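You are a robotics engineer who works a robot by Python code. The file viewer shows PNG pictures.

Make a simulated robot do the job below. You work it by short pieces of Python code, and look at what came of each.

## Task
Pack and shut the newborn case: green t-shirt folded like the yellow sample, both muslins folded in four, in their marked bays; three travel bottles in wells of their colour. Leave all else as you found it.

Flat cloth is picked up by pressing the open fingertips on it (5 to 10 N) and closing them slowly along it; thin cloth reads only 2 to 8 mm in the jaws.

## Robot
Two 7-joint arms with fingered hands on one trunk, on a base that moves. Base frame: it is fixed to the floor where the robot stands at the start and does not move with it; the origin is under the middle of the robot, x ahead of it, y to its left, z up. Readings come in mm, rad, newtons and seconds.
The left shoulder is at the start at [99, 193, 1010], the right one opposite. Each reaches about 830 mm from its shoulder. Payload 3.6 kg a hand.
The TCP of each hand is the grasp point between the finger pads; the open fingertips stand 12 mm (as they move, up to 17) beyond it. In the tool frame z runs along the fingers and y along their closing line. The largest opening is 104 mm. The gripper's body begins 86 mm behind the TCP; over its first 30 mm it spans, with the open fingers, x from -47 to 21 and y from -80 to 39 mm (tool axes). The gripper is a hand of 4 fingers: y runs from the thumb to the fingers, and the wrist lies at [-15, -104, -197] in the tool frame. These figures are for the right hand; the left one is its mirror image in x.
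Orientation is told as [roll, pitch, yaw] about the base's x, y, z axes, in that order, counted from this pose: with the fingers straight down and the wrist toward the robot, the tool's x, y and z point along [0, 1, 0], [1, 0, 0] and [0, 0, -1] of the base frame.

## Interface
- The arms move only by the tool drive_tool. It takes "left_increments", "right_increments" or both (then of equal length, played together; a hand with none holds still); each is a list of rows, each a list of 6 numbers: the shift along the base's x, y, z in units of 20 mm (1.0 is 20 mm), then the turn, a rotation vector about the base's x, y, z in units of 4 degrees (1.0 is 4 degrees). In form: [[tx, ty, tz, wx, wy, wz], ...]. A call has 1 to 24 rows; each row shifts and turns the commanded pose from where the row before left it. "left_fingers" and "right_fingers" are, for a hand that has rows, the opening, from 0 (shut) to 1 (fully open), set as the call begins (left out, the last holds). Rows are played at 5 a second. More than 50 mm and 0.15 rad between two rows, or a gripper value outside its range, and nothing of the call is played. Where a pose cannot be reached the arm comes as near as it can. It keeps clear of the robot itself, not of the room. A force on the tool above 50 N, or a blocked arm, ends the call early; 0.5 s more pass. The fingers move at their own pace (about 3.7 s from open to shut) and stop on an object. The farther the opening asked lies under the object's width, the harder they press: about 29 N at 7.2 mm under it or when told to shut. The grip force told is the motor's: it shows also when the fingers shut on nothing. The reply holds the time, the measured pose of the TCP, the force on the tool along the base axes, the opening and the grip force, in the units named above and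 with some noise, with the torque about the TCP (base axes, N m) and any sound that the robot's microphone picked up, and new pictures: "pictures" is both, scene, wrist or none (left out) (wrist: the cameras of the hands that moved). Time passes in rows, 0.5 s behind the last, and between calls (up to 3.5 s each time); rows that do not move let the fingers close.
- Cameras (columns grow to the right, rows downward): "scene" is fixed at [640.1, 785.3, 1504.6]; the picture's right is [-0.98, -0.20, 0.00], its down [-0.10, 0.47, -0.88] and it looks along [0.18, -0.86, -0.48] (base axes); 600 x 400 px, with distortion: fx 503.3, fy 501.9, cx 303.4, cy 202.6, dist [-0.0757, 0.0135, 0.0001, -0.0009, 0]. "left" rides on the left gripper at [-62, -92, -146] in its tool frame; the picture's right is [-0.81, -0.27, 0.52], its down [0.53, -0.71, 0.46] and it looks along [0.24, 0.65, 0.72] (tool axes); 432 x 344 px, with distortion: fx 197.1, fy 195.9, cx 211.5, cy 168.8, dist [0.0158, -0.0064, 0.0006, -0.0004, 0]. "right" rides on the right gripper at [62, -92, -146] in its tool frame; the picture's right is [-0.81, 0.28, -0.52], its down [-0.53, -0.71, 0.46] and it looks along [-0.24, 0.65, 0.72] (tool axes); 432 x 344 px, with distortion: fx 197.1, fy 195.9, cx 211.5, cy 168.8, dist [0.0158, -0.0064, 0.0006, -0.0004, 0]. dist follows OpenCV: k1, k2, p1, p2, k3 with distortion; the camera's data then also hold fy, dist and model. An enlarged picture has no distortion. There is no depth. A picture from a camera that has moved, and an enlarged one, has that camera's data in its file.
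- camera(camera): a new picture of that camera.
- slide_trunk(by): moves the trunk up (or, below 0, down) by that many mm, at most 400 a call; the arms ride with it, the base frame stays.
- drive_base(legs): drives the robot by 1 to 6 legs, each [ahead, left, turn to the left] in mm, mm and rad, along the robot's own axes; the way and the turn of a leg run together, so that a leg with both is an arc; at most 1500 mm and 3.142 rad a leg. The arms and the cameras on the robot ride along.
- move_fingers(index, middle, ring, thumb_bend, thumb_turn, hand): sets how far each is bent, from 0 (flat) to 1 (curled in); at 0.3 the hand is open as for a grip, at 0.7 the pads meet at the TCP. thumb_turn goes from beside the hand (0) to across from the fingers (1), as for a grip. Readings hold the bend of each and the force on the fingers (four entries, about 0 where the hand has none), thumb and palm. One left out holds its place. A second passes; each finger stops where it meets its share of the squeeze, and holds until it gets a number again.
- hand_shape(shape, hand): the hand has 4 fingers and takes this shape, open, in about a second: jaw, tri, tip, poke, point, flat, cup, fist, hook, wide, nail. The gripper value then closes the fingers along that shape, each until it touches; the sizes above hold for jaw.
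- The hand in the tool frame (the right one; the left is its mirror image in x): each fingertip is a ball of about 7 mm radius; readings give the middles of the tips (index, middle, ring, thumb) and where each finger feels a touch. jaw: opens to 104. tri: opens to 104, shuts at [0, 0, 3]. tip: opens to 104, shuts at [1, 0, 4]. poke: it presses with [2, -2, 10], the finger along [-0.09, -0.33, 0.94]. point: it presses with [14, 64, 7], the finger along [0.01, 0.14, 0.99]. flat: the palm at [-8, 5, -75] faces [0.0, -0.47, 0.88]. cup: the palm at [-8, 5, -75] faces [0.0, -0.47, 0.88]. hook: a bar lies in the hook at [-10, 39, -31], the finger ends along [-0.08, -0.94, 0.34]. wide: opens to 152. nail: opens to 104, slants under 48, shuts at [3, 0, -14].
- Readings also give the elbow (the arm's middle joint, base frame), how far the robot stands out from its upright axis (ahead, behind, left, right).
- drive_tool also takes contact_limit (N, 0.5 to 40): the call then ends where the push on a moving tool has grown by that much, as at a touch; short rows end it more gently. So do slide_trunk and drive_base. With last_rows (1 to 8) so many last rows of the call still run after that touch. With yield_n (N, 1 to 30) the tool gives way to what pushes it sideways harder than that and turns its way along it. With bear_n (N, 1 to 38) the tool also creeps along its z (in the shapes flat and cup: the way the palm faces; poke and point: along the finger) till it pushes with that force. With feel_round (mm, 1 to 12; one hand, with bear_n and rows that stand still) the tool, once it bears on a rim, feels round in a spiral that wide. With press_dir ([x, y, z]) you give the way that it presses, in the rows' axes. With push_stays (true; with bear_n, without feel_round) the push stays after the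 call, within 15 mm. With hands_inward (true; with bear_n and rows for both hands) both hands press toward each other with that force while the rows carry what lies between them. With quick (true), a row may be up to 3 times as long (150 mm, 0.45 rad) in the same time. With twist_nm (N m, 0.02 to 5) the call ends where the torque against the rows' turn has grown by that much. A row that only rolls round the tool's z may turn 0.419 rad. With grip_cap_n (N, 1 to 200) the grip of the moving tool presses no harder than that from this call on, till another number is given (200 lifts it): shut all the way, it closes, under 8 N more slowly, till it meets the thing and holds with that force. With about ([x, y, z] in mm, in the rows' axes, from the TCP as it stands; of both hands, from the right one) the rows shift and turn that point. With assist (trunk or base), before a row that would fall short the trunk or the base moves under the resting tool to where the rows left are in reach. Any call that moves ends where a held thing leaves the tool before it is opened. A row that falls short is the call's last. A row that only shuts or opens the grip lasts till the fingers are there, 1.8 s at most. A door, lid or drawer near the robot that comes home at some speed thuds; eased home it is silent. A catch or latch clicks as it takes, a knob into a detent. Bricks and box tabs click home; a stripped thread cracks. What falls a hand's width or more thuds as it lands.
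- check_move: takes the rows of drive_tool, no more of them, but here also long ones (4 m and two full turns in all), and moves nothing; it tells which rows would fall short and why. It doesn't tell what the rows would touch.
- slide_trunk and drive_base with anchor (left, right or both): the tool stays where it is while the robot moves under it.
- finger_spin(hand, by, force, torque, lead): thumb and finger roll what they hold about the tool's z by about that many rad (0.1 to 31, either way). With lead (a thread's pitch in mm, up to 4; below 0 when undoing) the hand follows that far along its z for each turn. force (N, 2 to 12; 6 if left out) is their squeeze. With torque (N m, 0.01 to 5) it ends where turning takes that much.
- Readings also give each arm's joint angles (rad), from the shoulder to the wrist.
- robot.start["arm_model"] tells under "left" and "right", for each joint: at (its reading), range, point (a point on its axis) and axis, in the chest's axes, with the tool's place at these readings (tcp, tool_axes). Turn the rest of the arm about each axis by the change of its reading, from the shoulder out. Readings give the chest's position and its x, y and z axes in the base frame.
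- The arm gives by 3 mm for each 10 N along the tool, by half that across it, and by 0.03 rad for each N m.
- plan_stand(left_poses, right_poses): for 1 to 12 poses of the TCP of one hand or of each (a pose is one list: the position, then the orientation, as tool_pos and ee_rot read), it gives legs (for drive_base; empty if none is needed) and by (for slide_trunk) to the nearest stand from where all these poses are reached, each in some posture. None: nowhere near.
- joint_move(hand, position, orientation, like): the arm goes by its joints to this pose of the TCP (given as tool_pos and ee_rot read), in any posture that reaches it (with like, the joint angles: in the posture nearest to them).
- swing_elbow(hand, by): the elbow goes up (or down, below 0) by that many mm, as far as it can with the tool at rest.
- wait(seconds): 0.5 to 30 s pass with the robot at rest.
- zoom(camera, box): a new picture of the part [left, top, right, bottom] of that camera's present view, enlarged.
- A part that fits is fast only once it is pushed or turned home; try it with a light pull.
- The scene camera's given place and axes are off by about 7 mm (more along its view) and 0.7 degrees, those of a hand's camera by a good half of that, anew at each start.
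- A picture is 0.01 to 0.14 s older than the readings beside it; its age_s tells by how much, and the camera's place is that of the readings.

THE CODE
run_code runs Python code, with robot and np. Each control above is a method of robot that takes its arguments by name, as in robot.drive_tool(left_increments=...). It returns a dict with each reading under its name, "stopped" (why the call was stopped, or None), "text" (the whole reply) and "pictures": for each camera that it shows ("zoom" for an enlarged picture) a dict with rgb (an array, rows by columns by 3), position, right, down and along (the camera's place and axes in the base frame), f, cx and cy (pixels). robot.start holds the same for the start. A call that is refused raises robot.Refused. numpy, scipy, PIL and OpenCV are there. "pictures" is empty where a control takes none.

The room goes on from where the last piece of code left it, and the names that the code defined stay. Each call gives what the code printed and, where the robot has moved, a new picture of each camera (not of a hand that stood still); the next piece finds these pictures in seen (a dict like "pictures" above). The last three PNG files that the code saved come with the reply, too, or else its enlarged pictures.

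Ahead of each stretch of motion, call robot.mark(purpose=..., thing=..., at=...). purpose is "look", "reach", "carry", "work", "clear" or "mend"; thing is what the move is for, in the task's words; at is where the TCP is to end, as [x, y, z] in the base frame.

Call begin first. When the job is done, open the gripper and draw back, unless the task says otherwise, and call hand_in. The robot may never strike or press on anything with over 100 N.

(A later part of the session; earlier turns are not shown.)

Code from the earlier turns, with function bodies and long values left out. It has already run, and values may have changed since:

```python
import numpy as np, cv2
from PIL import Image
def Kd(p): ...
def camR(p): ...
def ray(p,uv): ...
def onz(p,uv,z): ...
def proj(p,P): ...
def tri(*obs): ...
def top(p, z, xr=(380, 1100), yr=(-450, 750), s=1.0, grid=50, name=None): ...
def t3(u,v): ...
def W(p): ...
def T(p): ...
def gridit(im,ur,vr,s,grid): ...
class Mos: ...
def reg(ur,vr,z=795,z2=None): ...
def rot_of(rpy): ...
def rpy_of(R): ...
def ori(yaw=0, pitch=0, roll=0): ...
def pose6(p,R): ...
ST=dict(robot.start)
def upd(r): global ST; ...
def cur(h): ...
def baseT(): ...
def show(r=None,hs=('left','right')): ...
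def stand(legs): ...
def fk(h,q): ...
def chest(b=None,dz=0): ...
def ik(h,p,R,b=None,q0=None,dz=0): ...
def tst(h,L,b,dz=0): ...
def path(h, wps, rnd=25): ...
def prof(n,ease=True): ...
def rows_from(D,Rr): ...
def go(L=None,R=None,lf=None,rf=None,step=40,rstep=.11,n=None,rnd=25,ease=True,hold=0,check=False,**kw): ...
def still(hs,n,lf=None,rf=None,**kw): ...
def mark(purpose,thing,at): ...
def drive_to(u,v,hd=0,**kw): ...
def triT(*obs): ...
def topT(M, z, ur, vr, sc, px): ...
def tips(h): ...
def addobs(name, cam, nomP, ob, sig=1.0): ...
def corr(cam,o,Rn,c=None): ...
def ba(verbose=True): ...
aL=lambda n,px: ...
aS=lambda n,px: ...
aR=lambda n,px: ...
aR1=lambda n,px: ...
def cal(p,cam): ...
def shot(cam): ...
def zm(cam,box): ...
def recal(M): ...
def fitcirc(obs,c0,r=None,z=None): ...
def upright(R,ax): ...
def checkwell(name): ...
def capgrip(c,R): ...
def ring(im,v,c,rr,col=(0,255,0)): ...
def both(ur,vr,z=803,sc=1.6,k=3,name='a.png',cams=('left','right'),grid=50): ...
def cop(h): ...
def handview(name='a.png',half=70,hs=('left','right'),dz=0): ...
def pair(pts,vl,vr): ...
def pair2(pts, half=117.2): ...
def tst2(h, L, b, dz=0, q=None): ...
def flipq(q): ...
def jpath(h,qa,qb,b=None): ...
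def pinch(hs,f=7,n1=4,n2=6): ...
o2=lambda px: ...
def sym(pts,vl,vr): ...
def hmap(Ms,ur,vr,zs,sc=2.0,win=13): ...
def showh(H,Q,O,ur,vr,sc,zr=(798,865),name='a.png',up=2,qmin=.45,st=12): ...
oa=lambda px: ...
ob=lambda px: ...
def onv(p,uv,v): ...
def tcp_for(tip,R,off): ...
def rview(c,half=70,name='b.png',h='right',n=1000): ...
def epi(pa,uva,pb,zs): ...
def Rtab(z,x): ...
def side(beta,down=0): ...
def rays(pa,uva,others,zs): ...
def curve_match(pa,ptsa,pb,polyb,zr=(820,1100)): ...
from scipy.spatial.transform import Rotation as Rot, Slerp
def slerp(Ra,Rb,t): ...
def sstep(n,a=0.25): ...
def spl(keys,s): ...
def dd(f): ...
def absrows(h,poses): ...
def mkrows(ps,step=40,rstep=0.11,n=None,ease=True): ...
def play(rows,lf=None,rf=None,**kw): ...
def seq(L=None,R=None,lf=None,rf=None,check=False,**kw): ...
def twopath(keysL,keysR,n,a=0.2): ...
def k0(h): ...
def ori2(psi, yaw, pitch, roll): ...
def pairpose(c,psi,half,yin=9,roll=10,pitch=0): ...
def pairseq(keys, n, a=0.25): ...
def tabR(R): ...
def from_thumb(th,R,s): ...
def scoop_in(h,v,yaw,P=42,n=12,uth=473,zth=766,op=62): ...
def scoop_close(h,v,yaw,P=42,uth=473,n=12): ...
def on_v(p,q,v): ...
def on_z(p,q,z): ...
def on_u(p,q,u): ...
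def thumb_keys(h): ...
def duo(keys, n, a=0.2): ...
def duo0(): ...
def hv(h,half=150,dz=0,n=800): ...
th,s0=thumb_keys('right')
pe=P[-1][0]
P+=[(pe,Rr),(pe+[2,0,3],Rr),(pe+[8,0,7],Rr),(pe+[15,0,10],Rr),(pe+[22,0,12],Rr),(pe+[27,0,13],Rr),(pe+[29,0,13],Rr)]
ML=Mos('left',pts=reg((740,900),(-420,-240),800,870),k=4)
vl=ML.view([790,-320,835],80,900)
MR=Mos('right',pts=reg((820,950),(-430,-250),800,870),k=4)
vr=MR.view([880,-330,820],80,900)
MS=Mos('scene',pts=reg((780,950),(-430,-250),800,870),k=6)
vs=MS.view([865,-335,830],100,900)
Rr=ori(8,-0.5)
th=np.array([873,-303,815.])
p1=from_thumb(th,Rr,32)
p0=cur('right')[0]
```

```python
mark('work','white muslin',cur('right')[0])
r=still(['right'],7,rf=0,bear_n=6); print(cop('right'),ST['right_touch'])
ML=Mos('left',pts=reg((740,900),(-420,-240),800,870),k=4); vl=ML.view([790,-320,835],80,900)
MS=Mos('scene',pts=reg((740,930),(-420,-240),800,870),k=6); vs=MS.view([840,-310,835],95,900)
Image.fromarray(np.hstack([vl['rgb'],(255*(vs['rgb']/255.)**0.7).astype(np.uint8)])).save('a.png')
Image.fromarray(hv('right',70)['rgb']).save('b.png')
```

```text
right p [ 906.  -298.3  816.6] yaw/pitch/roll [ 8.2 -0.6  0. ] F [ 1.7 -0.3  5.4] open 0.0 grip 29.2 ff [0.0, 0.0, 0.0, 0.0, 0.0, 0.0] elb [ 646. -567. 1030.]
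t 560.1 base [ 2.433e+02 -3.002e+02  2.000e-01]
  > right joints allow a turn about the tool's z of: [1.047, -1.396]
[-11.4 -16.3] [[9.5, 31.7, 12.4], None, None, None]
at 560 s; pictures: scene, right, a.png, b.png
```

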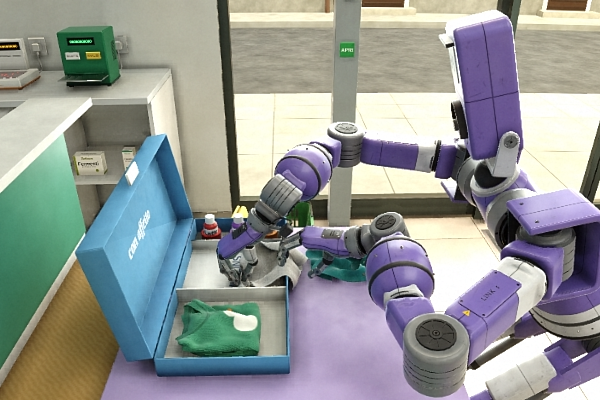

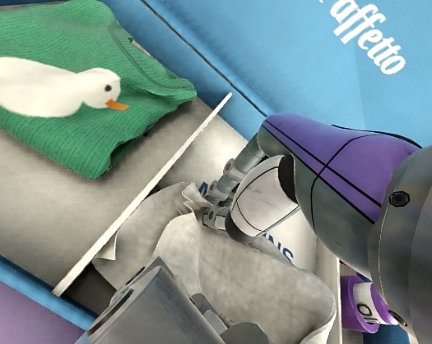

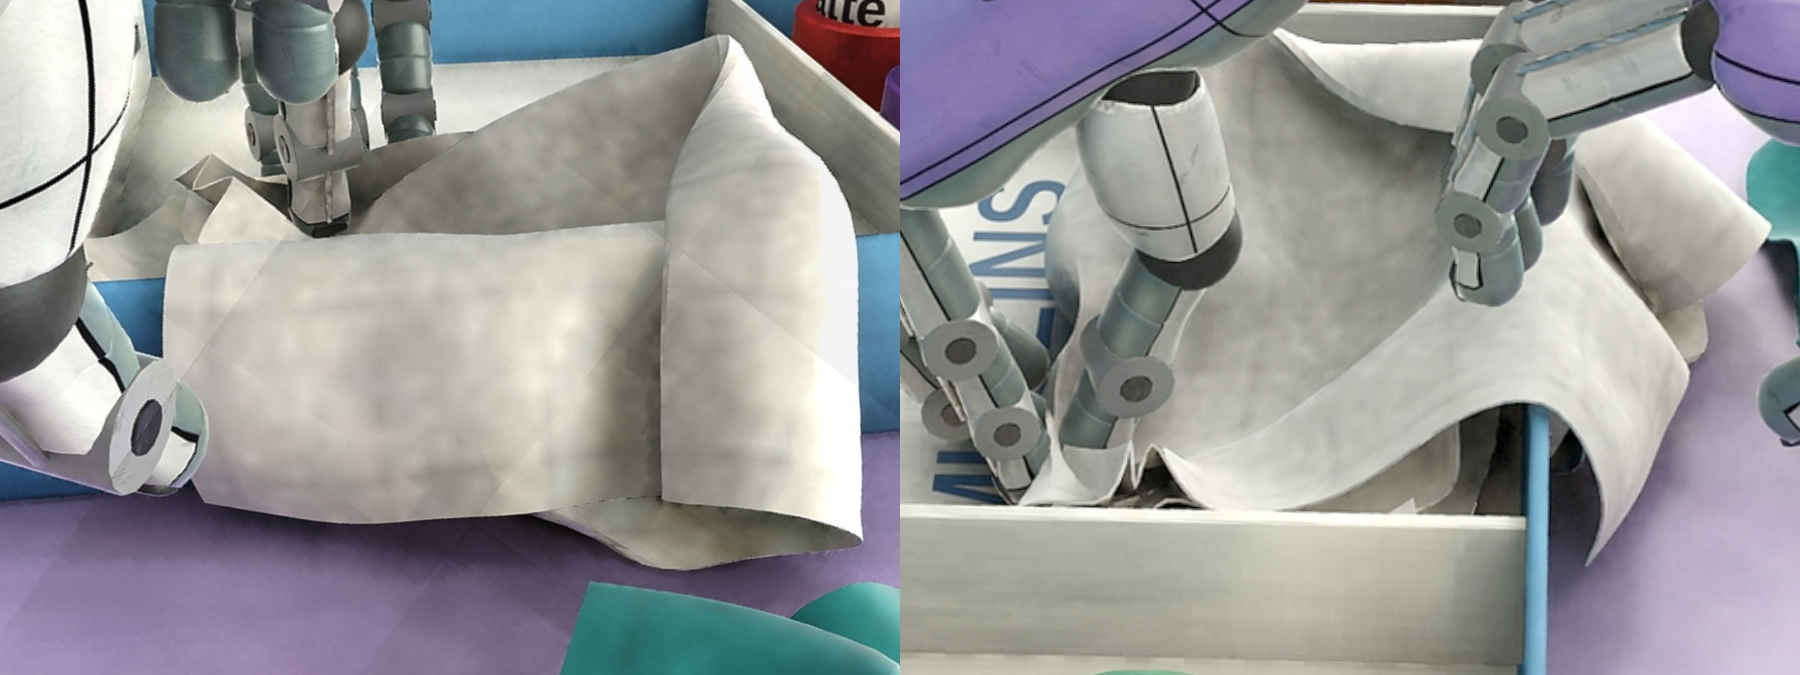

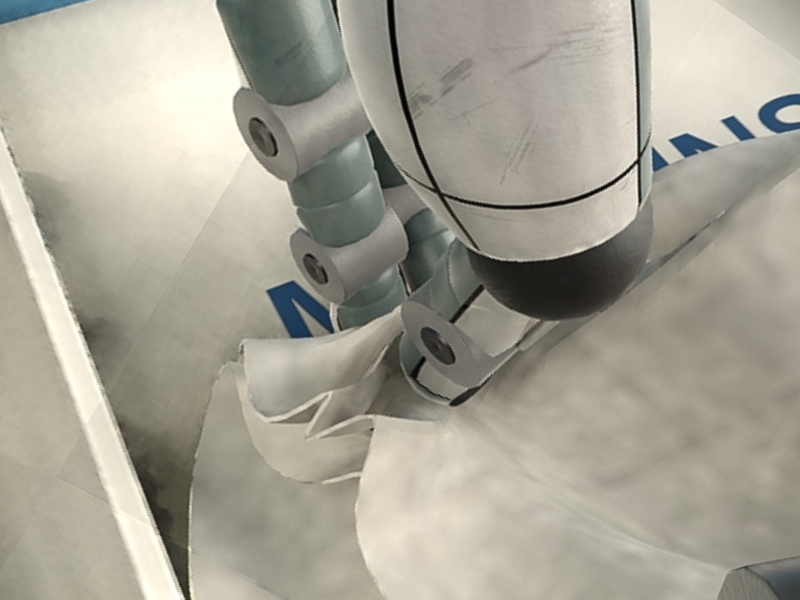

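```python
p0=cur('right')[0]
mark('work','white muslin',p0+[24,0,12])
r=go(R=[(p0+[2,0,6],None),(p0+[24,0,12],None)],n=6,rnd=5)
ML=Mos('left',pts=reg((740,900),(-420,-240),800,870),k=4); vl=ML.view([790,-320,835],80,900)
MS=Mos('scene',pts=reg((740,900),(-420,-240),800,870),k=6); vs=MS.view([800,-310,835],70,900)
Image.fromarray(np.hstack([vl['rgb'],(255*(vs['rgb']/255.)**0.7).astype(np.uint8)])).save('a.png')
```

```text
right p [ 929.6 -298.   825.7] yaw/pitch/roll [ 8.2 -0.8  0. ] F [-0.5  0.5  0.1] open 0.0 grip 29.5 ff [0.0, 0.1, 0.0, 0.1, 0.0, 0.0] elb [ 649. -552. 1030.]
t 561.6 base [ 2.433e+02 -3.002e+02  2.000e-01]
  > right joints allow a turn about the tool's z of: [1.222, -1.222]
at 562 s; pictures: scene, right, a.png
```

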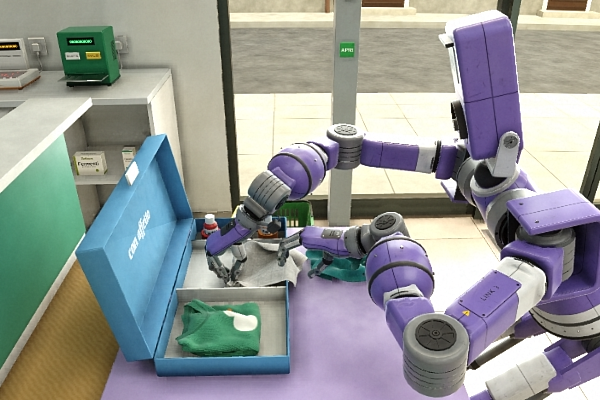

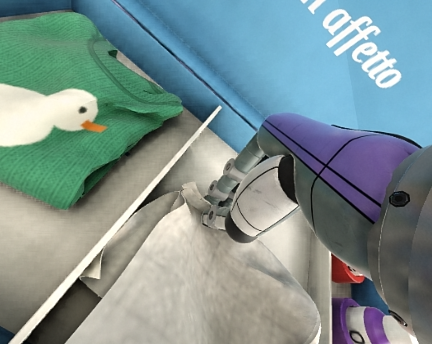

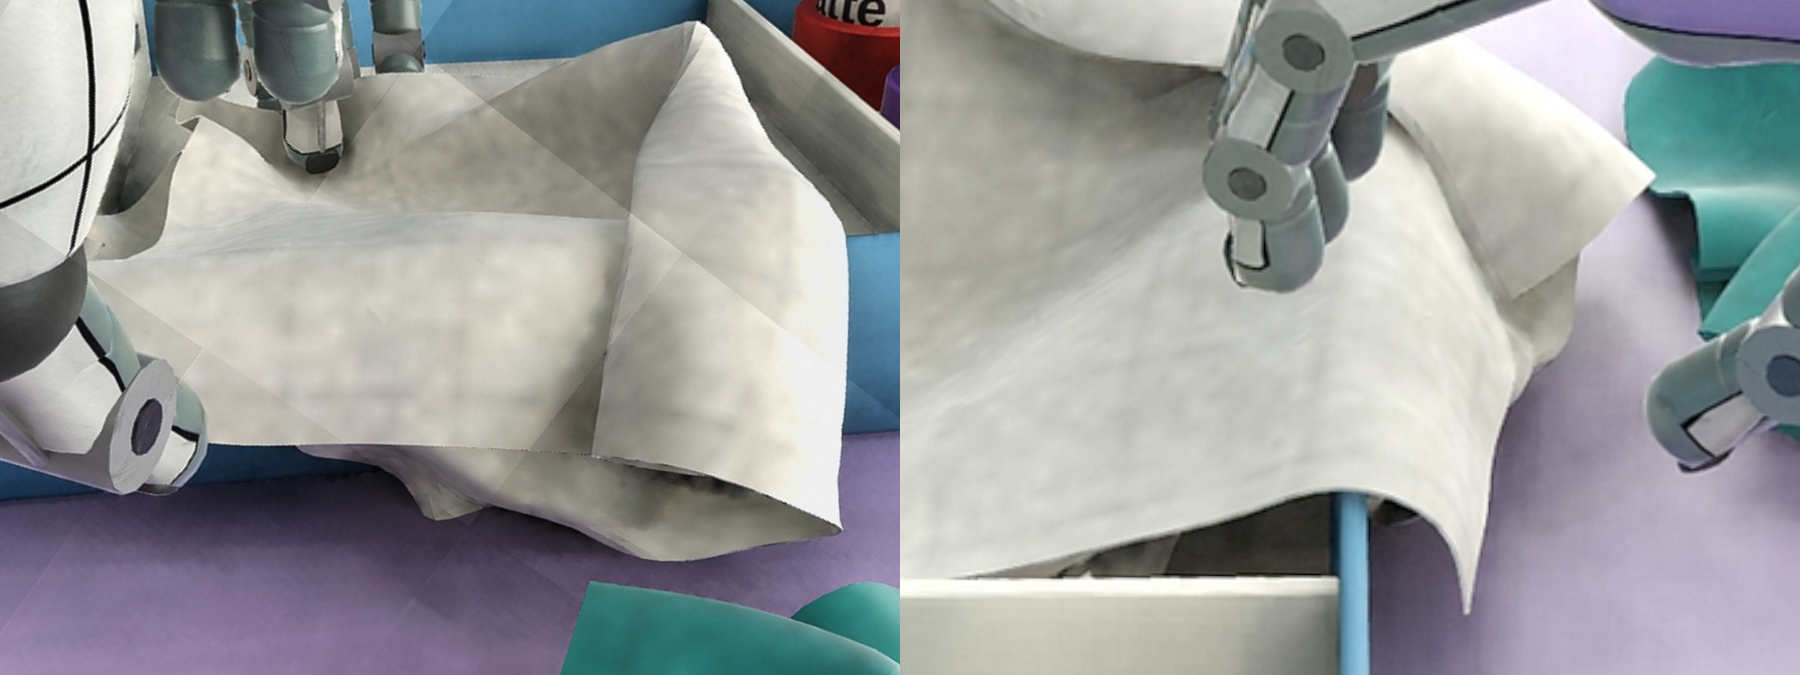

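```python
ML=Mos('left',pts=reg((760,800),(-370,-240),800,850),k=6); vl=ML.view([785,-305,815],45,1000)
MS=Mos('scene',pts=reg((740,900),(-420,-240),800,870),k=6); vs=MS.view([790,-290,825],45,1000)
Image.fromarray((255*(vl['rgb']/255.)**0.8).astype(np.uint8)).save('a.png')
Image.fromarray((255*(vs['rgb']/255.)**0.6).astype(np.uint8)).save('b.png')
MR=Mos('right',pts=reg((770,940),(-330,-240),800,870),k=4); vr=MR.view([850,-270,830],70,1000)
Image.fromarray(vr['rgb']).save('c.png')
```

```text
at 562 s; pictures: a.png, b.png, c.png
```

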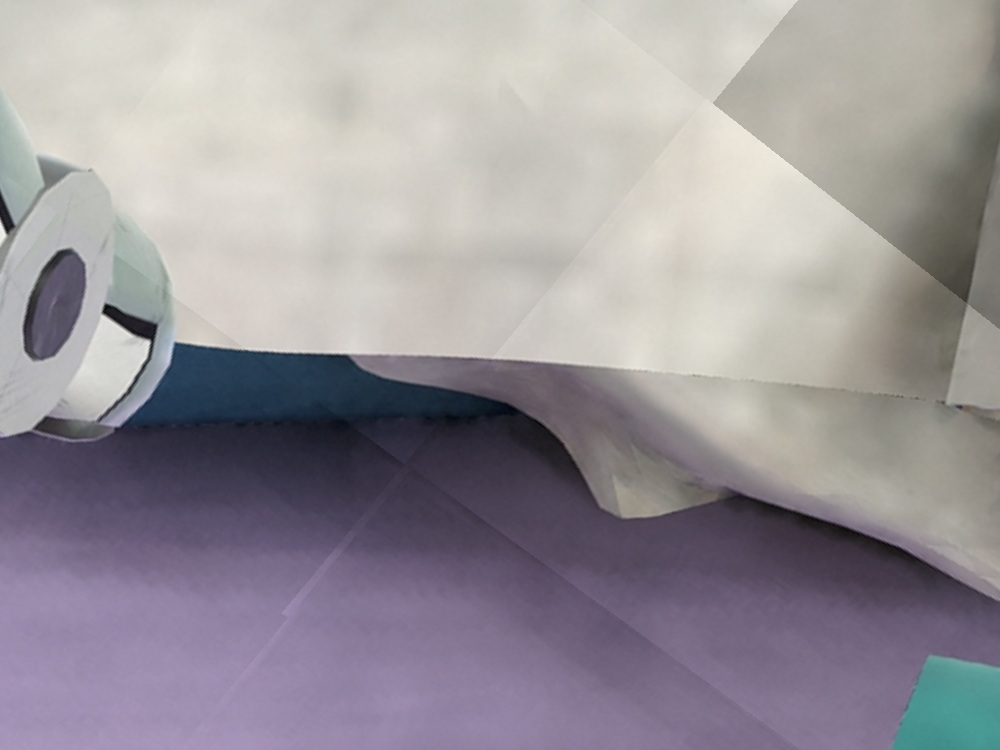

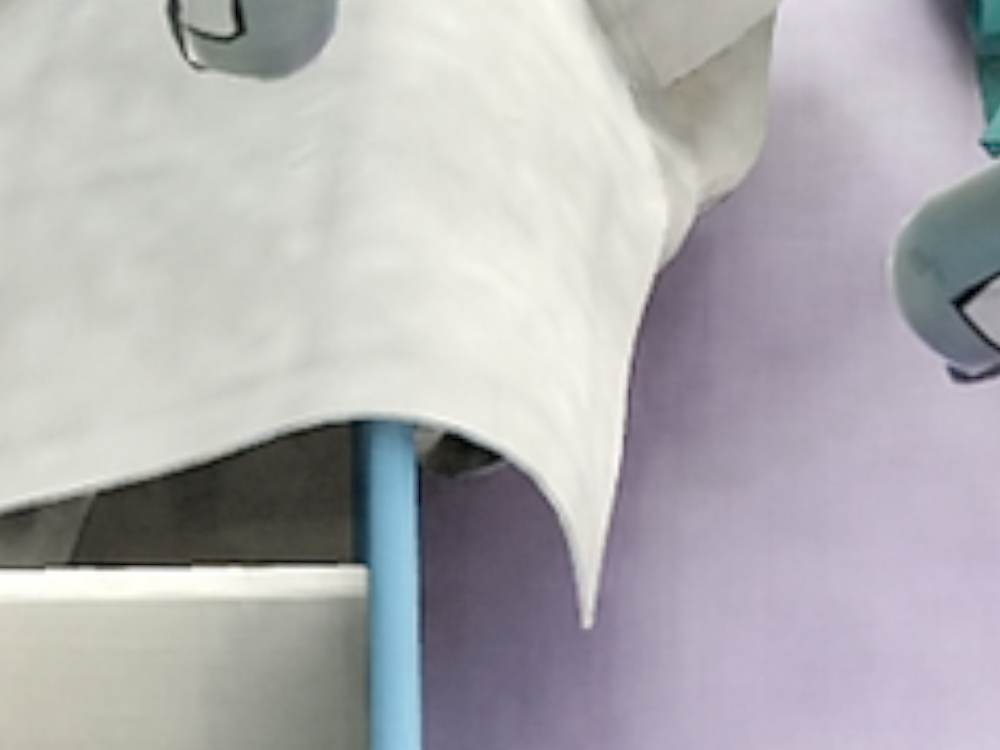

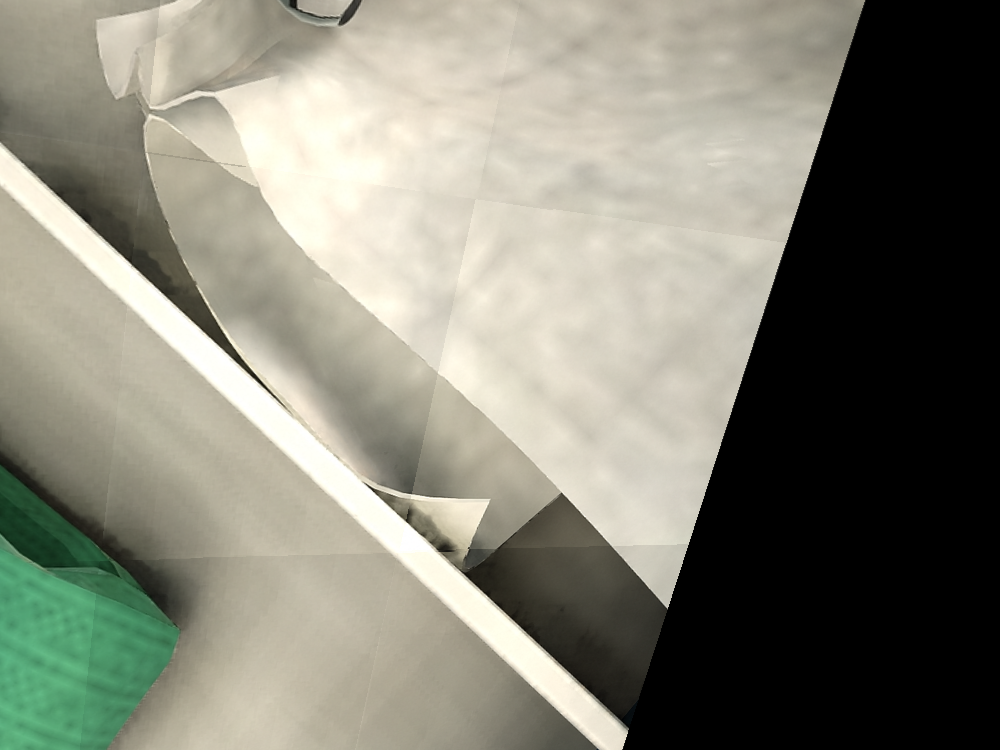

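```python
print('edge at wall',on_z(vs,(385,416),849).round(1), on_u(vs,(385,416),800).round(1))
for z in (815,820,825,830,835): print(z,on_z(vs,(588,628),z).round(1))
print('hem in left view'); 
for px in [(180,343),(350,355),(600,365)]:
    print(px,[on_z(vl,px,z).round(0) for z in (815,820,825,830)])
curve_match(vl,[(180,343),(350,355),(600,365),(940,402)],vs,[(588,628),(610,530),(625,400),(645,300),(667,215),(655,150),(632,95)],(795,880))
```

```text
edge at wall [ 800.9 -252.7  849. ] [ 800.  -318.5  798.9]
815 [ 782.8 -265.7  815. ]
820 [ 783.  -259.4  820. ]
825 [ 783.2 -253.1  825. ]
830 [ 783.4 -246.8  830. ]
835 [ 783.6 -240.4  835. ]
hem in left view
(180, 343) [array([ 792., -276.,  815.]), array([ 784., -277.,  820.]), array([ 777., -277.,  825.]), array([ 770., -278.,  830.])]
(350, 355) [array([ 789., -292.,  815.]), array([ 782., -292.,  820.]), array([ 775., -292.,  825.]), array([ 768., -292.,  830.])]
(600, 365) [array([ 786., -314.,  815.]), array([ 779., -313.,  820.]), array([ 772., -313.,  825.]), array([ 765., -312.,  830.])]
(180, 343) [ 780.2 -277.2  823. ] 3.1
(350, 355) [ 778.8 -291.7  822.2] 4.0
(600, 365) [ 774.7 -312.9  823.2] 1.5
(940, 402) [ 776.1 -343.   817.1] 0.9
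at 562 s; pictures: none, as the robot has not moved
```

```python
def thumbpath(h,keys,n,a=0.2):
    # keys: s, thumb u,v,z, yaw,pitch, half-span ; first key is added from the present pose
    th0,s0=thumb_keys(h); k=k0(h)
    K=spl([[0,*th0,k[4],k[5],s0]]+keys,sstep(n,a))
    return [(from_thumb(q[:3],ori(q[3],q[4]),q[5]),ori(q[3],q[4])) for q in K]
def close_at(h,th,yaw,P,zs,n=12,du=1):
    R=ori(yaw,P); s0=ST[h+'_opening']/2+7.3; out=[]
    z=np.interp(np.arange(1,n+1),[0,1,2,3,4,6,9,n],zs)
    for i in range(1,n+1):
        s=max(7.5,s0-2.7*(i+0.3)); out.append((from_thumb([th[0]+(du if i>8 else 0),th[1],z[i-1]],R,s),R))
    return out+[out[-1]]*2
Lp=thumbpath('left',[[.35,750,-266,826,-17,35,39],[.7,767,-265,811.5,-17,38,40.3],[1,786,-268,811,-17,38,40.3]],8)
ok=seq(Lp,check=True)
if ok:
    mark('reach','white muslin, corner',Lp[-1][0])
    r=seq(Lp,lf=66)
    print(tips('left').round(1))
    MS=Mos('scene',pts=reg((740,900),(-320,-240),800,870),k=6); vs=MS.view([790,-270,830],55,900)
    Image.fromarray(np.hstack([hv('left',60,-15,900)['rgb'],vs['rgb']])).save('a.png')
```

```text
left 8 max step 9.9 max rot 0.034
every row is in reach
left p [ 814.7 -276.9  838.2] yaw/pitch/roll [-16.9  37.8  -0.1] F [-0.4  0.1  0.3] open 63.5 grip 0.0 ff [0.0, 0.0, 0.0, 0.1, 0.0, 0.0] elb [577.  82. 932.]
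t 563.7 base [ 2.433e+02 -3.002e+02  2.000e-01]
  > left joints allow a turn about the tool's z of: [1.396, -1.396]
[[ 845.6 -292.7  859.5]
 [ 850.2 -276.5  859.1]
 [ 853.6 -259.9  862.9]
 [ 785.6 -268.   810.5]]
at 564 s; pictures: scene, left, a.png
```

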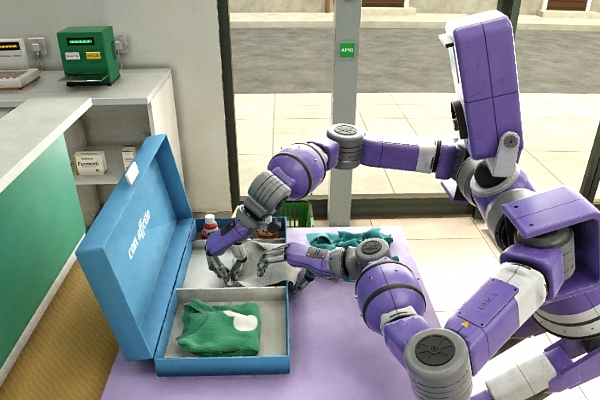

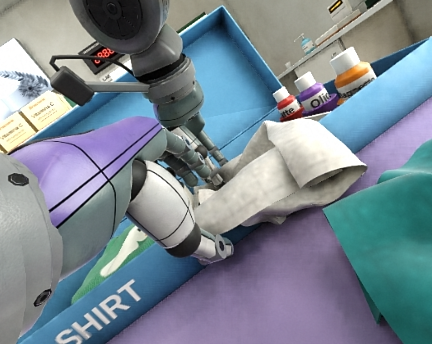

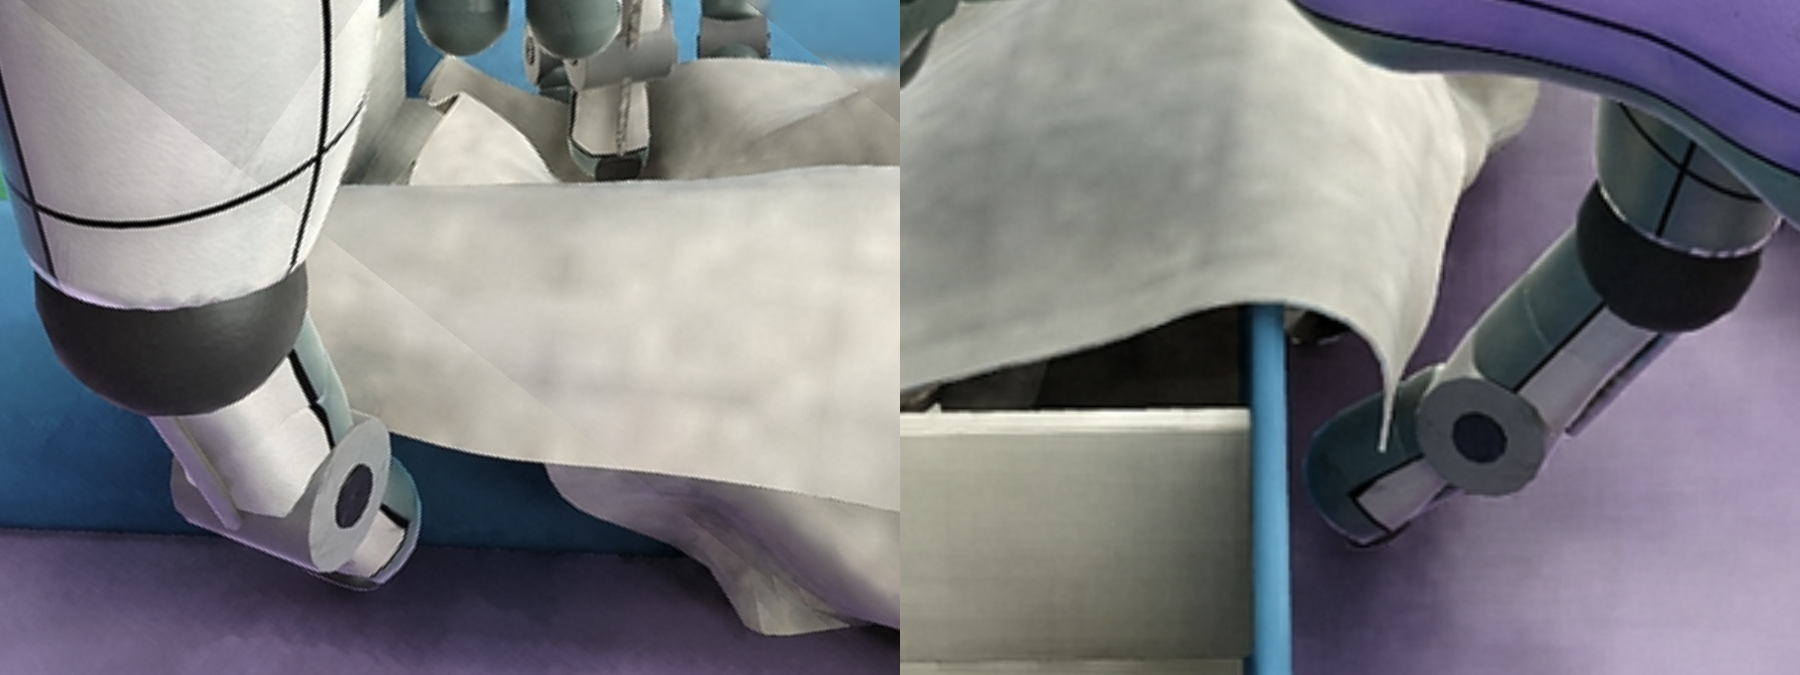

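```python
def close_arc(h,pts,v,yaw,P):
    R=ori(yaw,P); s0=ST[h+'_opening']/2+7.3
    return [(from_thumb([u,v,z],R,max(7.5,s0-2.7*(i+0.6))),R) for i,(u,z) in enumerate(pts)]
pts=[(786,815),(783,819),(779,824),(775,830),(774,837),(776,843),(780,847),(783,849),(785,850),(786,850.5),(786,850.5),(786,850.5),(786,850.5),(786,850.5),(786,850.5)]
Lp=close_arc('left',pts,-268,-17,38)
print(np.round([p for p,_ in Lp],0).tolist())
mark('reach','white muslin, corner',Lp[-1][0])
r=seq(Lp,lf=0)
MS=Mos('scene',pts=reg((740,900),(-320,-240),800,870),k=6); vs=MS.view([790,-270,845],55,900)
Image.fromarray(np.hstack([hv('left',60,0,900)['rgb'],vs['rgb']])).save('a.png')
```

```text
[[813.0, -276.0, 840.0], [808.0, -276.0, 843.0], [802.0, -275.0, 846.0], [796.0, -274.0, 850.0], [792.0, -274.0, 856.0], [792.0, -273.0, 860.0], [794.0, -272.0, 862.0], [795.0, -272.0, 863.0], [795.0, -271.0, 862.0], [794.0, -271.0, 861.0], [792.0, -270.0, 859.0], [790.0, -269.0, 857.0], [790.0, -269.0, 857.0], [790.0, -269.0, 857.0], [790.0, -269.0, 857.0]]
left p [ 789.7 -269.4  857.2] yaw/pitch/roll [-17.   38.4   0.1] F [ 0.5 -0.4  1.1] open 0.0 grip 28.5 ff [0.1, 0.0, 0.0, 0.1, 0.0, 0.0] elb [569.  92. 935.]
t 566.9 base [ 2.433e+02 -3.002e+02  2.000e-01]
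  > left joints allow a turn about the tool's z of: [1.222, -1.571]
at 567 s; pictures: scene, left, a.png
```

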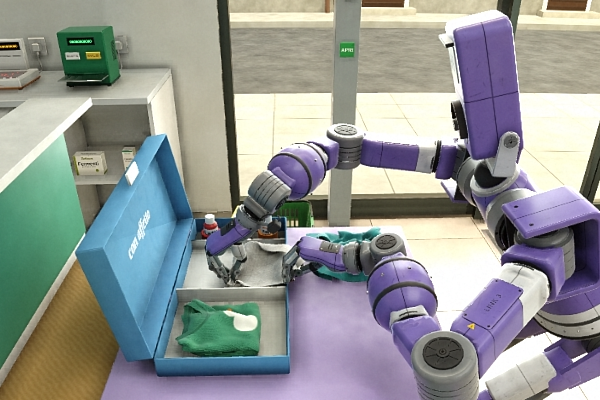

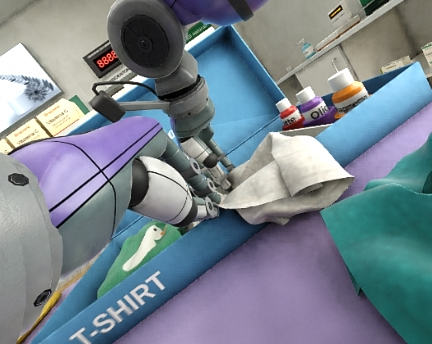

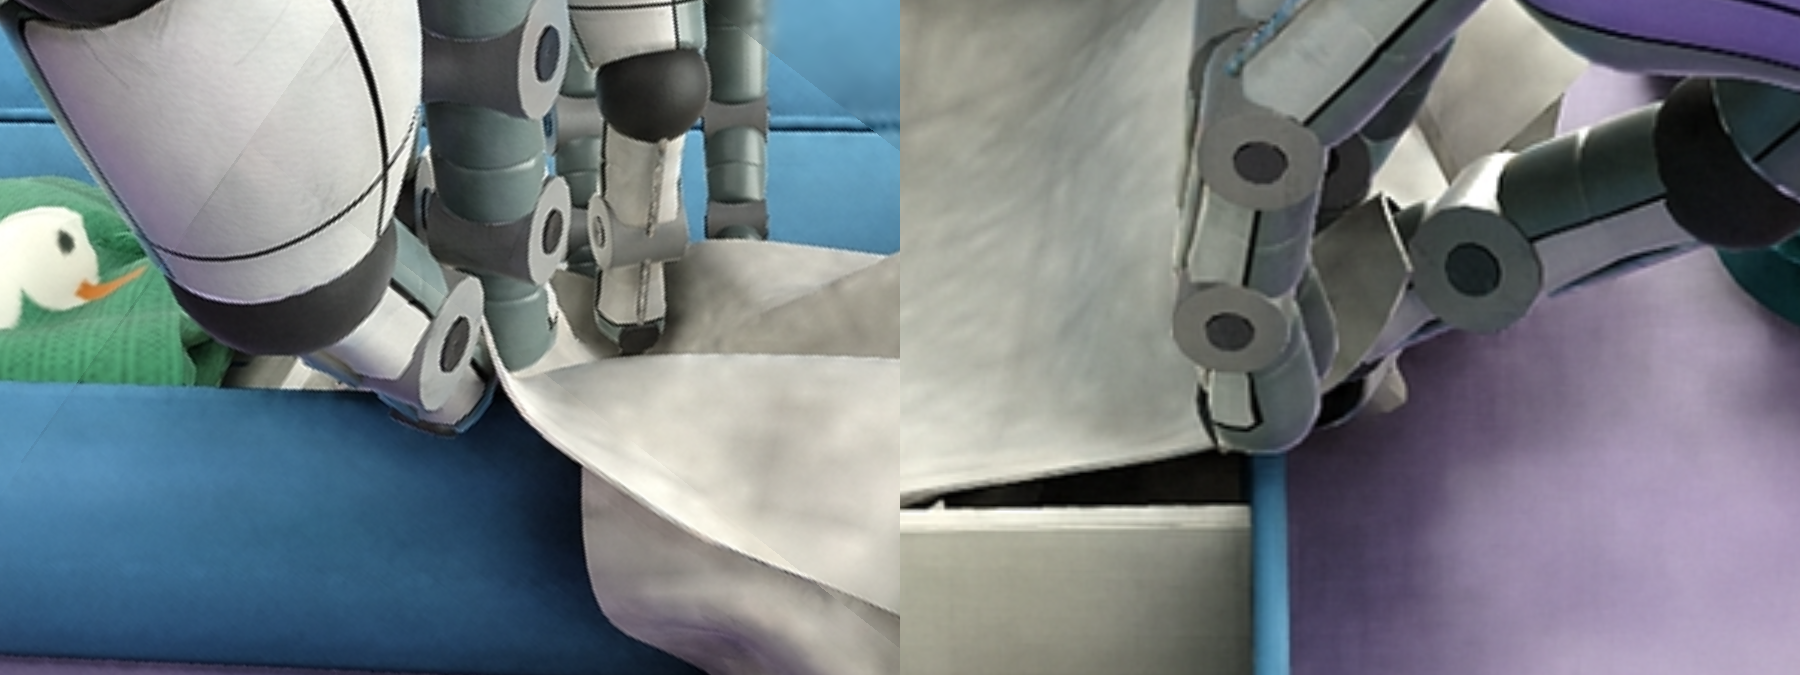

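```python
def sideR(beta,down=0,roll=0):
    # right hand, handshake pose: fingers along azimuth beta, index up
    b=np.radians(beta); d=np.radians(down)
    R=Rtab([np.cos(b)*np.cos(d),np.sin(b)*np.cos(d),-np.sin(d)],[np.cos(b)*np.sin(d),np.sin(b)*np.sin(d),np.cos(d)])
    return R@Rot.from_euler('z',roll,degrees=True).as_matrix()
def tst3(h,L,b,q=None,start=None):
    p0,R0_=cur(h) if start is None else start; bb=baseT()
    if start is None: p0=p0+[b[0]-bb[0],b[1]-bb[1],0]
    for p,R in L:
        worst=0
        for t in (.2,.4,.6,.8,1):
            q,e,el,m=ik(h,p0+(np.array(p)-p0)*t,slerp(R0_,R,t),b,q); worst=max(worst,e)
        print(h[0],np.round(p),'err',e,'worst',worst,'q',q.round(2),'elb',el,'marg',m.min().round(2),m.argmin()); p0=np.array(p,float);R0_=R
    return q
b=(-52,-135,0)
for o in [(-17,20),(-17,40),(-30,40),(-17,55)]:
    print(o); tst3('left',[((560,-100,1255),ori(*o))],b)
for be in (20,45,70,90):
    for dn in (0,20):
        print(be,dn); tst3('right',[((560,-300,980),ori(30,40)),((560,-170,965),sideR(be,dn))],b)
```

```text
(-17, 20)
l [ 560 -100 1255] err 0.0 worst 0 q [ 2.8   0.28 -1.05  1.09  1.24 -1.57  0.52] elb [ 294.  121. 1189.] marg 0.17 0
(-17, 40)
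l [ 560 -100 1255] err 0.0 worst 0 q [ 2.68  0.49 -1.06  1.56  1.01 -1.34  0.78] elb [ 297.  182. 1149.] marg 0.29 0
(-30, 40)
l [ 560 -100 1255] err 0.0 worst 0 q [ 2.65  0.56 -1.05  1.51  1.25 -1.15  0.55] elb [ 292.  202. 1138.] marg 0.32 0
(-17, 55)
l [ 560 -100 1255] err 0.0 worst 0 q [ 2.59  0.59 -1.09  1.8   0.73 -1.19  0.99] elb [ 296.  211. 1119.] marg 0.38 0
20 0
r [ 560 -300  980] err 0.0 worst 0 q [ 2.34  1.23 -1.53  2.07  0.93 -0.47  0.77] elb [ 178. -611. 1027.] marg 0.45 3
r [ 560 -170  965] err 0.0 worst 0 q [ 1.48  0.28 -1.02  2.09 -0.65 -1.72  2.59] elb [ 283. -388.  814.] marg 0.29 5
20 20
r [ 560 -300  980] err 0.0 worst 0 q [ 2.34  1.23 -1.53  2.07  0.93 -0.47  0.77] elb [ 178. -611. 1027.] marg 0.45 3
r [ 560 -170  965] err 0.0 worst 0 q [ 1.66  0.24 -0.96  2.08 -0.29 -1.99  2.36] elb [ 316. -376.  858.] marg 0.02 5
45 0
r [ 560 -300  980] err 0.0 worst 0 q [ 2.34  1.23 -1.53  2.07  0.93 -0.47  0.77] elb [ 178. -611. 1027.] marg 0.45 3
r [ 560 -170  965] err 0.0 worst 0 q [ 1.4   0.57 -0.87  2.22 -0.26 -1.2   2.59] elb [ 248. -475.  822.] marg 0.29 3
45 20
r [ 560 -300  980] err 0.0 worst 0 q [ 2.34  1.23 -1.53  2.07  0.93 -0.47  0.77] elb [ 178. -611. 1027.] marg 0.45 3
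r [ 560 -170  965] err 0.0 worst 0 q [ 1.83  0.66 -1.11  2.22  0.21 -1.47  2.53] elb [ 294. -498.  922.] marg 0.3 3
70 0
r [ 560 -300  980] err 0.0 worst 0 q [ 2.34  1.23 -1.53  2.07  0.93 -0.47  0.77] elb [ 178. -611. 1027.] marg 0.45 3
r [ 560 -170  965] err 0.0 worst 0 q [ 1.38  0.76 -0.73  2.09  0.31 -0.57  2.3 ] elb [ 222. -528.  846.] marg 0.43 3
70 20
r [ 560 -300  980] err 0.0 worst 0 q [ 2.34  1.23 -1.53  2.07  0.93 -0.47  0.77] elb [ 178. -611. 1027.] marg 0.45 3
r [ 560 -170  965] err 0.0 worst 0 q [ 1.9   0.9  -1.15  2.1   0.61 -0.78  2.24] elb [ 253. -556.  953.] marg 0.42 3
90 0
r [ 560 -300  980] err 0.0 worst 0 q [ 2.34  1.23 -1.53  2.07  0.93 -0.47  0.77] elb [ 178. -611. 1027.] marg 0.45 3
r [ 560 -170  965] err 0.0 worst 0 q [ 1.76  0.92 -1.15  1.82  2.06 -0.15  0.83] elb [ 240. -559.  926.] marg 0.7 3
90 20
r [ 560 -300  980] err 0.0 worst 0 q [ 2.34  1.23 -1.53  2.07  0.93 -0.47  0.77] elb [ 178. -611. 1027.] marg 0.45 3
r [ 560 -170  965] err 0.0 worst 0 q [ 2.17  0.95 -1.47  1.84  1.58 -0.34  1.33] elb [ 251. -564. 1001.] marg 0.68 3
at 567 s; pictures: none, as the robot has not moved
```

```python
pl,Rl=cur('left'); pr,Rr=cur('right'); Rs=sideR(78,20)
n=24; s=sstep(n,0.2)
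KL=spl([[0,*pl,-17,38],[.14,*(pl+[0,0,2]),-17,38],[.3,792,-262,915,-17,36],[.6,805,-258,1090,-17,38],[1,835,-262,1290,-17,45]],s)
KR=spl([[0,*pr,0],[.1,*(pr+[0,0,6]),0],[.25,928,-325,900,0.03],[.5,905,-410,985,.35],[1,835,-520,1000,1]],s)
L_=[(k[:3],ori(k[3],k[4])) for k in KL]; R_=[(k[:3],slerp(Rr,Rs,float(np.clip(k[3],0,1)))) for k in KR]
ok=seq(L_,R_,check=True)
if ok:
    mark('mend','white muslin',[540,-97,1290])
    r=seq(L_,R_,rf=45)
    if not r['stopped']:
        r=drive_to(-52,-135,0)
        MS=Mos('scene',pts=reg((400,700),(-250,0),820,1300),k=3); vs=MS.view([540,-110,1060],330,900)
        MR=Mos('right',pts=reg((420,660),(-220,0),840,1200),k=3); vr=MR.view([540,-110,1020],260,900)
        Image.fromarray(np.hstack([vs['rgb'],vr['rgb']])).save('a.png')
```

```text
left 24 max step 32.1 max rot 0.017
right 24 max step 29.2 max rot 0.101
every row is in reach
left p [ 835.5 -262.  1289.1] yaw/pitch/roll [-17.3  45.    0.1] F [-0.3 -0.3 -0.5] open 0.0 grip 29.1 ff [0.0, 0.0, 0.1, 0.1, 0.0, 0.1] elb [ 587.   20. 1155.]
right p [ 835.6 -520.4  999.8] yaw/pitch/roll [-12.2   0.1  70.2] F [ 1.4  1.5 -1. ] open 45.6 grip 0.1 ff [0.0, 0.0, 0.0, 0.0, 0.0, 0.0] elb [ 430. -793. 1000.]
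t 572.3 base [ 2.433e+02 -3.002e+02  2.000e-01]
  > left joints allow a turn about the tool's z of: [1.571, -1.396]
  > right joints allow a turn about the tool's z of: [2.443, -0.175]
left p [ 538.3  -97.4 1289.3] yaw/pitch/roll [-17.3  45.    0.1] F [-0.1 -0.2 -0.3] open 0.0 grip 28.8 ff [0.0, 0.0, 0.0, 0.1, 0.0, 0.1] elb [ 289.  184. 1155.]
right p [ 538.8 -355.8  999.7] yaw/pitch/roll [-12.2   0.1  70.2] F [ 1.5  1.3 -1.1] open 45.6 grip 0.0 ff [0.1, 0.1, 0.0, 0.0, 0.0, 0.0] elb [ 133. -628. 1000.]
t 575.0 base [ -55.2 -135.5    0.4]
at 578 s; pictures: scene, right, left, a.png
```

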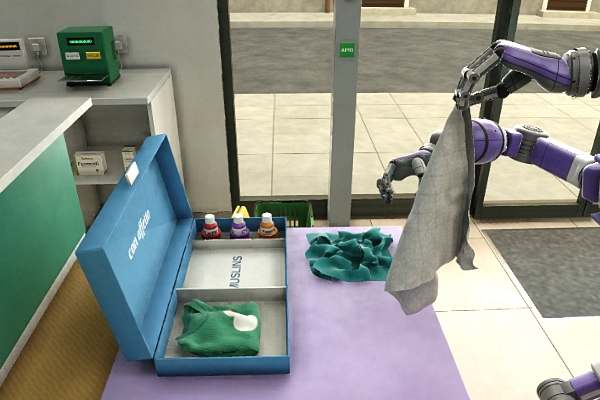

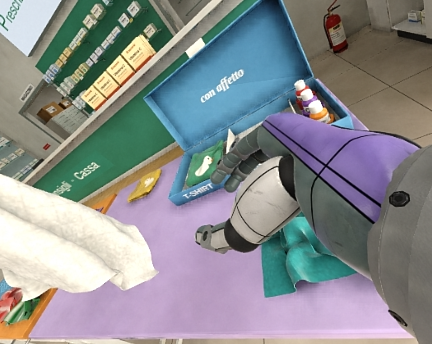

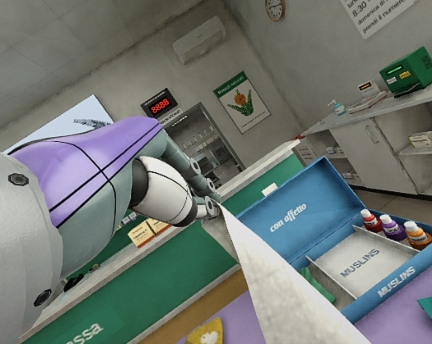

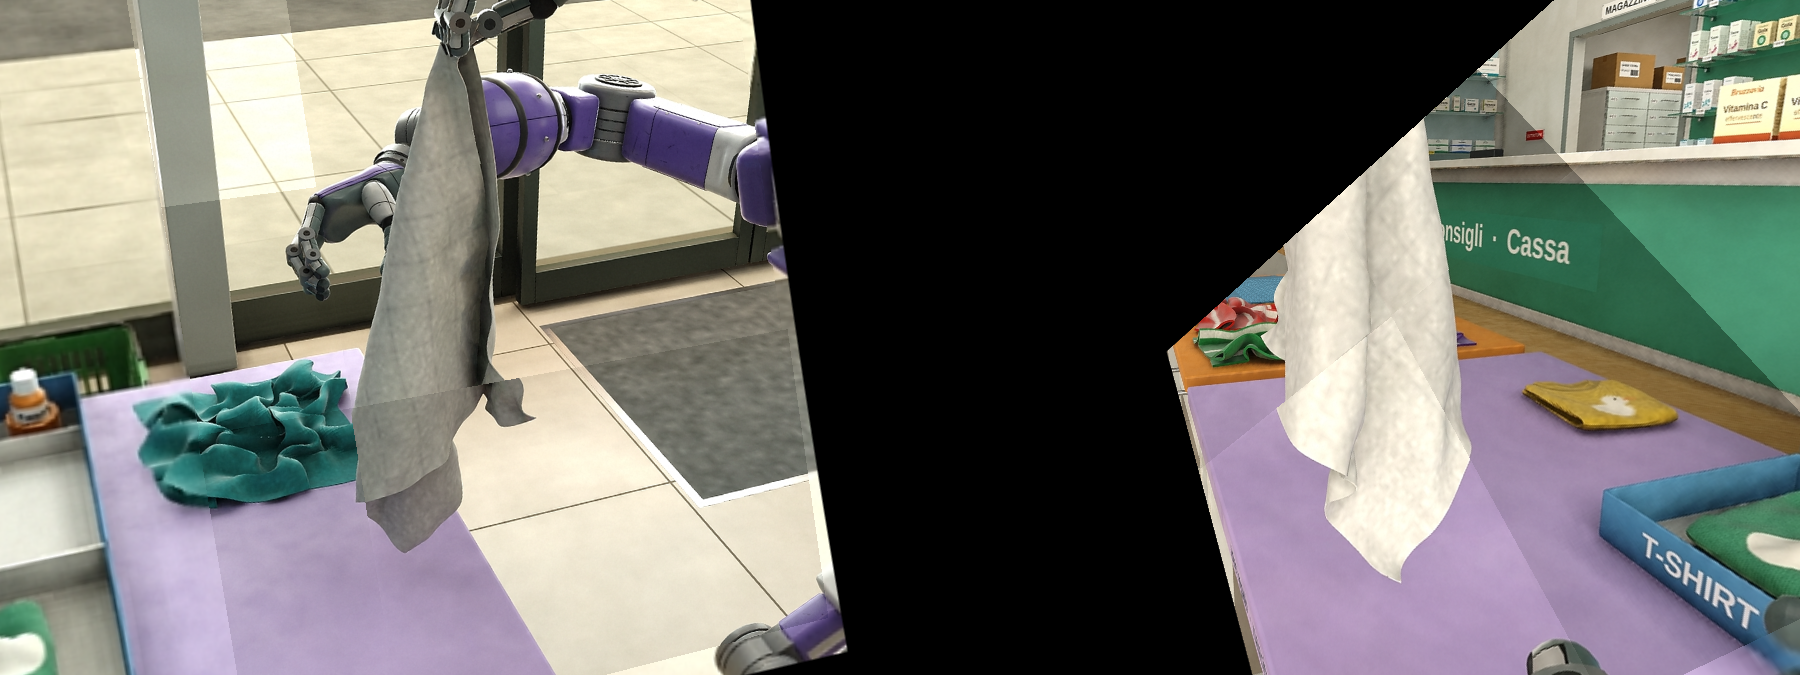

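```python
vs0,vr0=vs,vr
print(triT((vs0,(535,419)),(vr0,(363,340))), triT((vs0,(404,552)),(vr0,(501,582))))
MS=Mos('scene',pts=reg((440,560),(-140,0),930,1100),k=6); vs=MS.view([500,-70,1010],100,900)
MR=Mos('right',pts=reg((440,560),(-140,0),930,1100),k=6); vr=MR.view([500,-70,1010],100,900)
Image.fromarray(np.hstack([vs['rgb'],vr['rgb']])).save('a.png')
ML=Mos('left',pts=reg((440,620),(-180,0),930,1280),k=3); vl=ML.view([530,-90,1100],150,900)
Image.fromarray(vl['rgb']).save('b.png')
```

```text
(array([ 496.8,  -57. , 1010.2]), [2.9, 2.9]) (array([ 573.4, -120.8,  858.6]), [2.5, 2.5])
at 579 s; pictures: a.png, b.png
```

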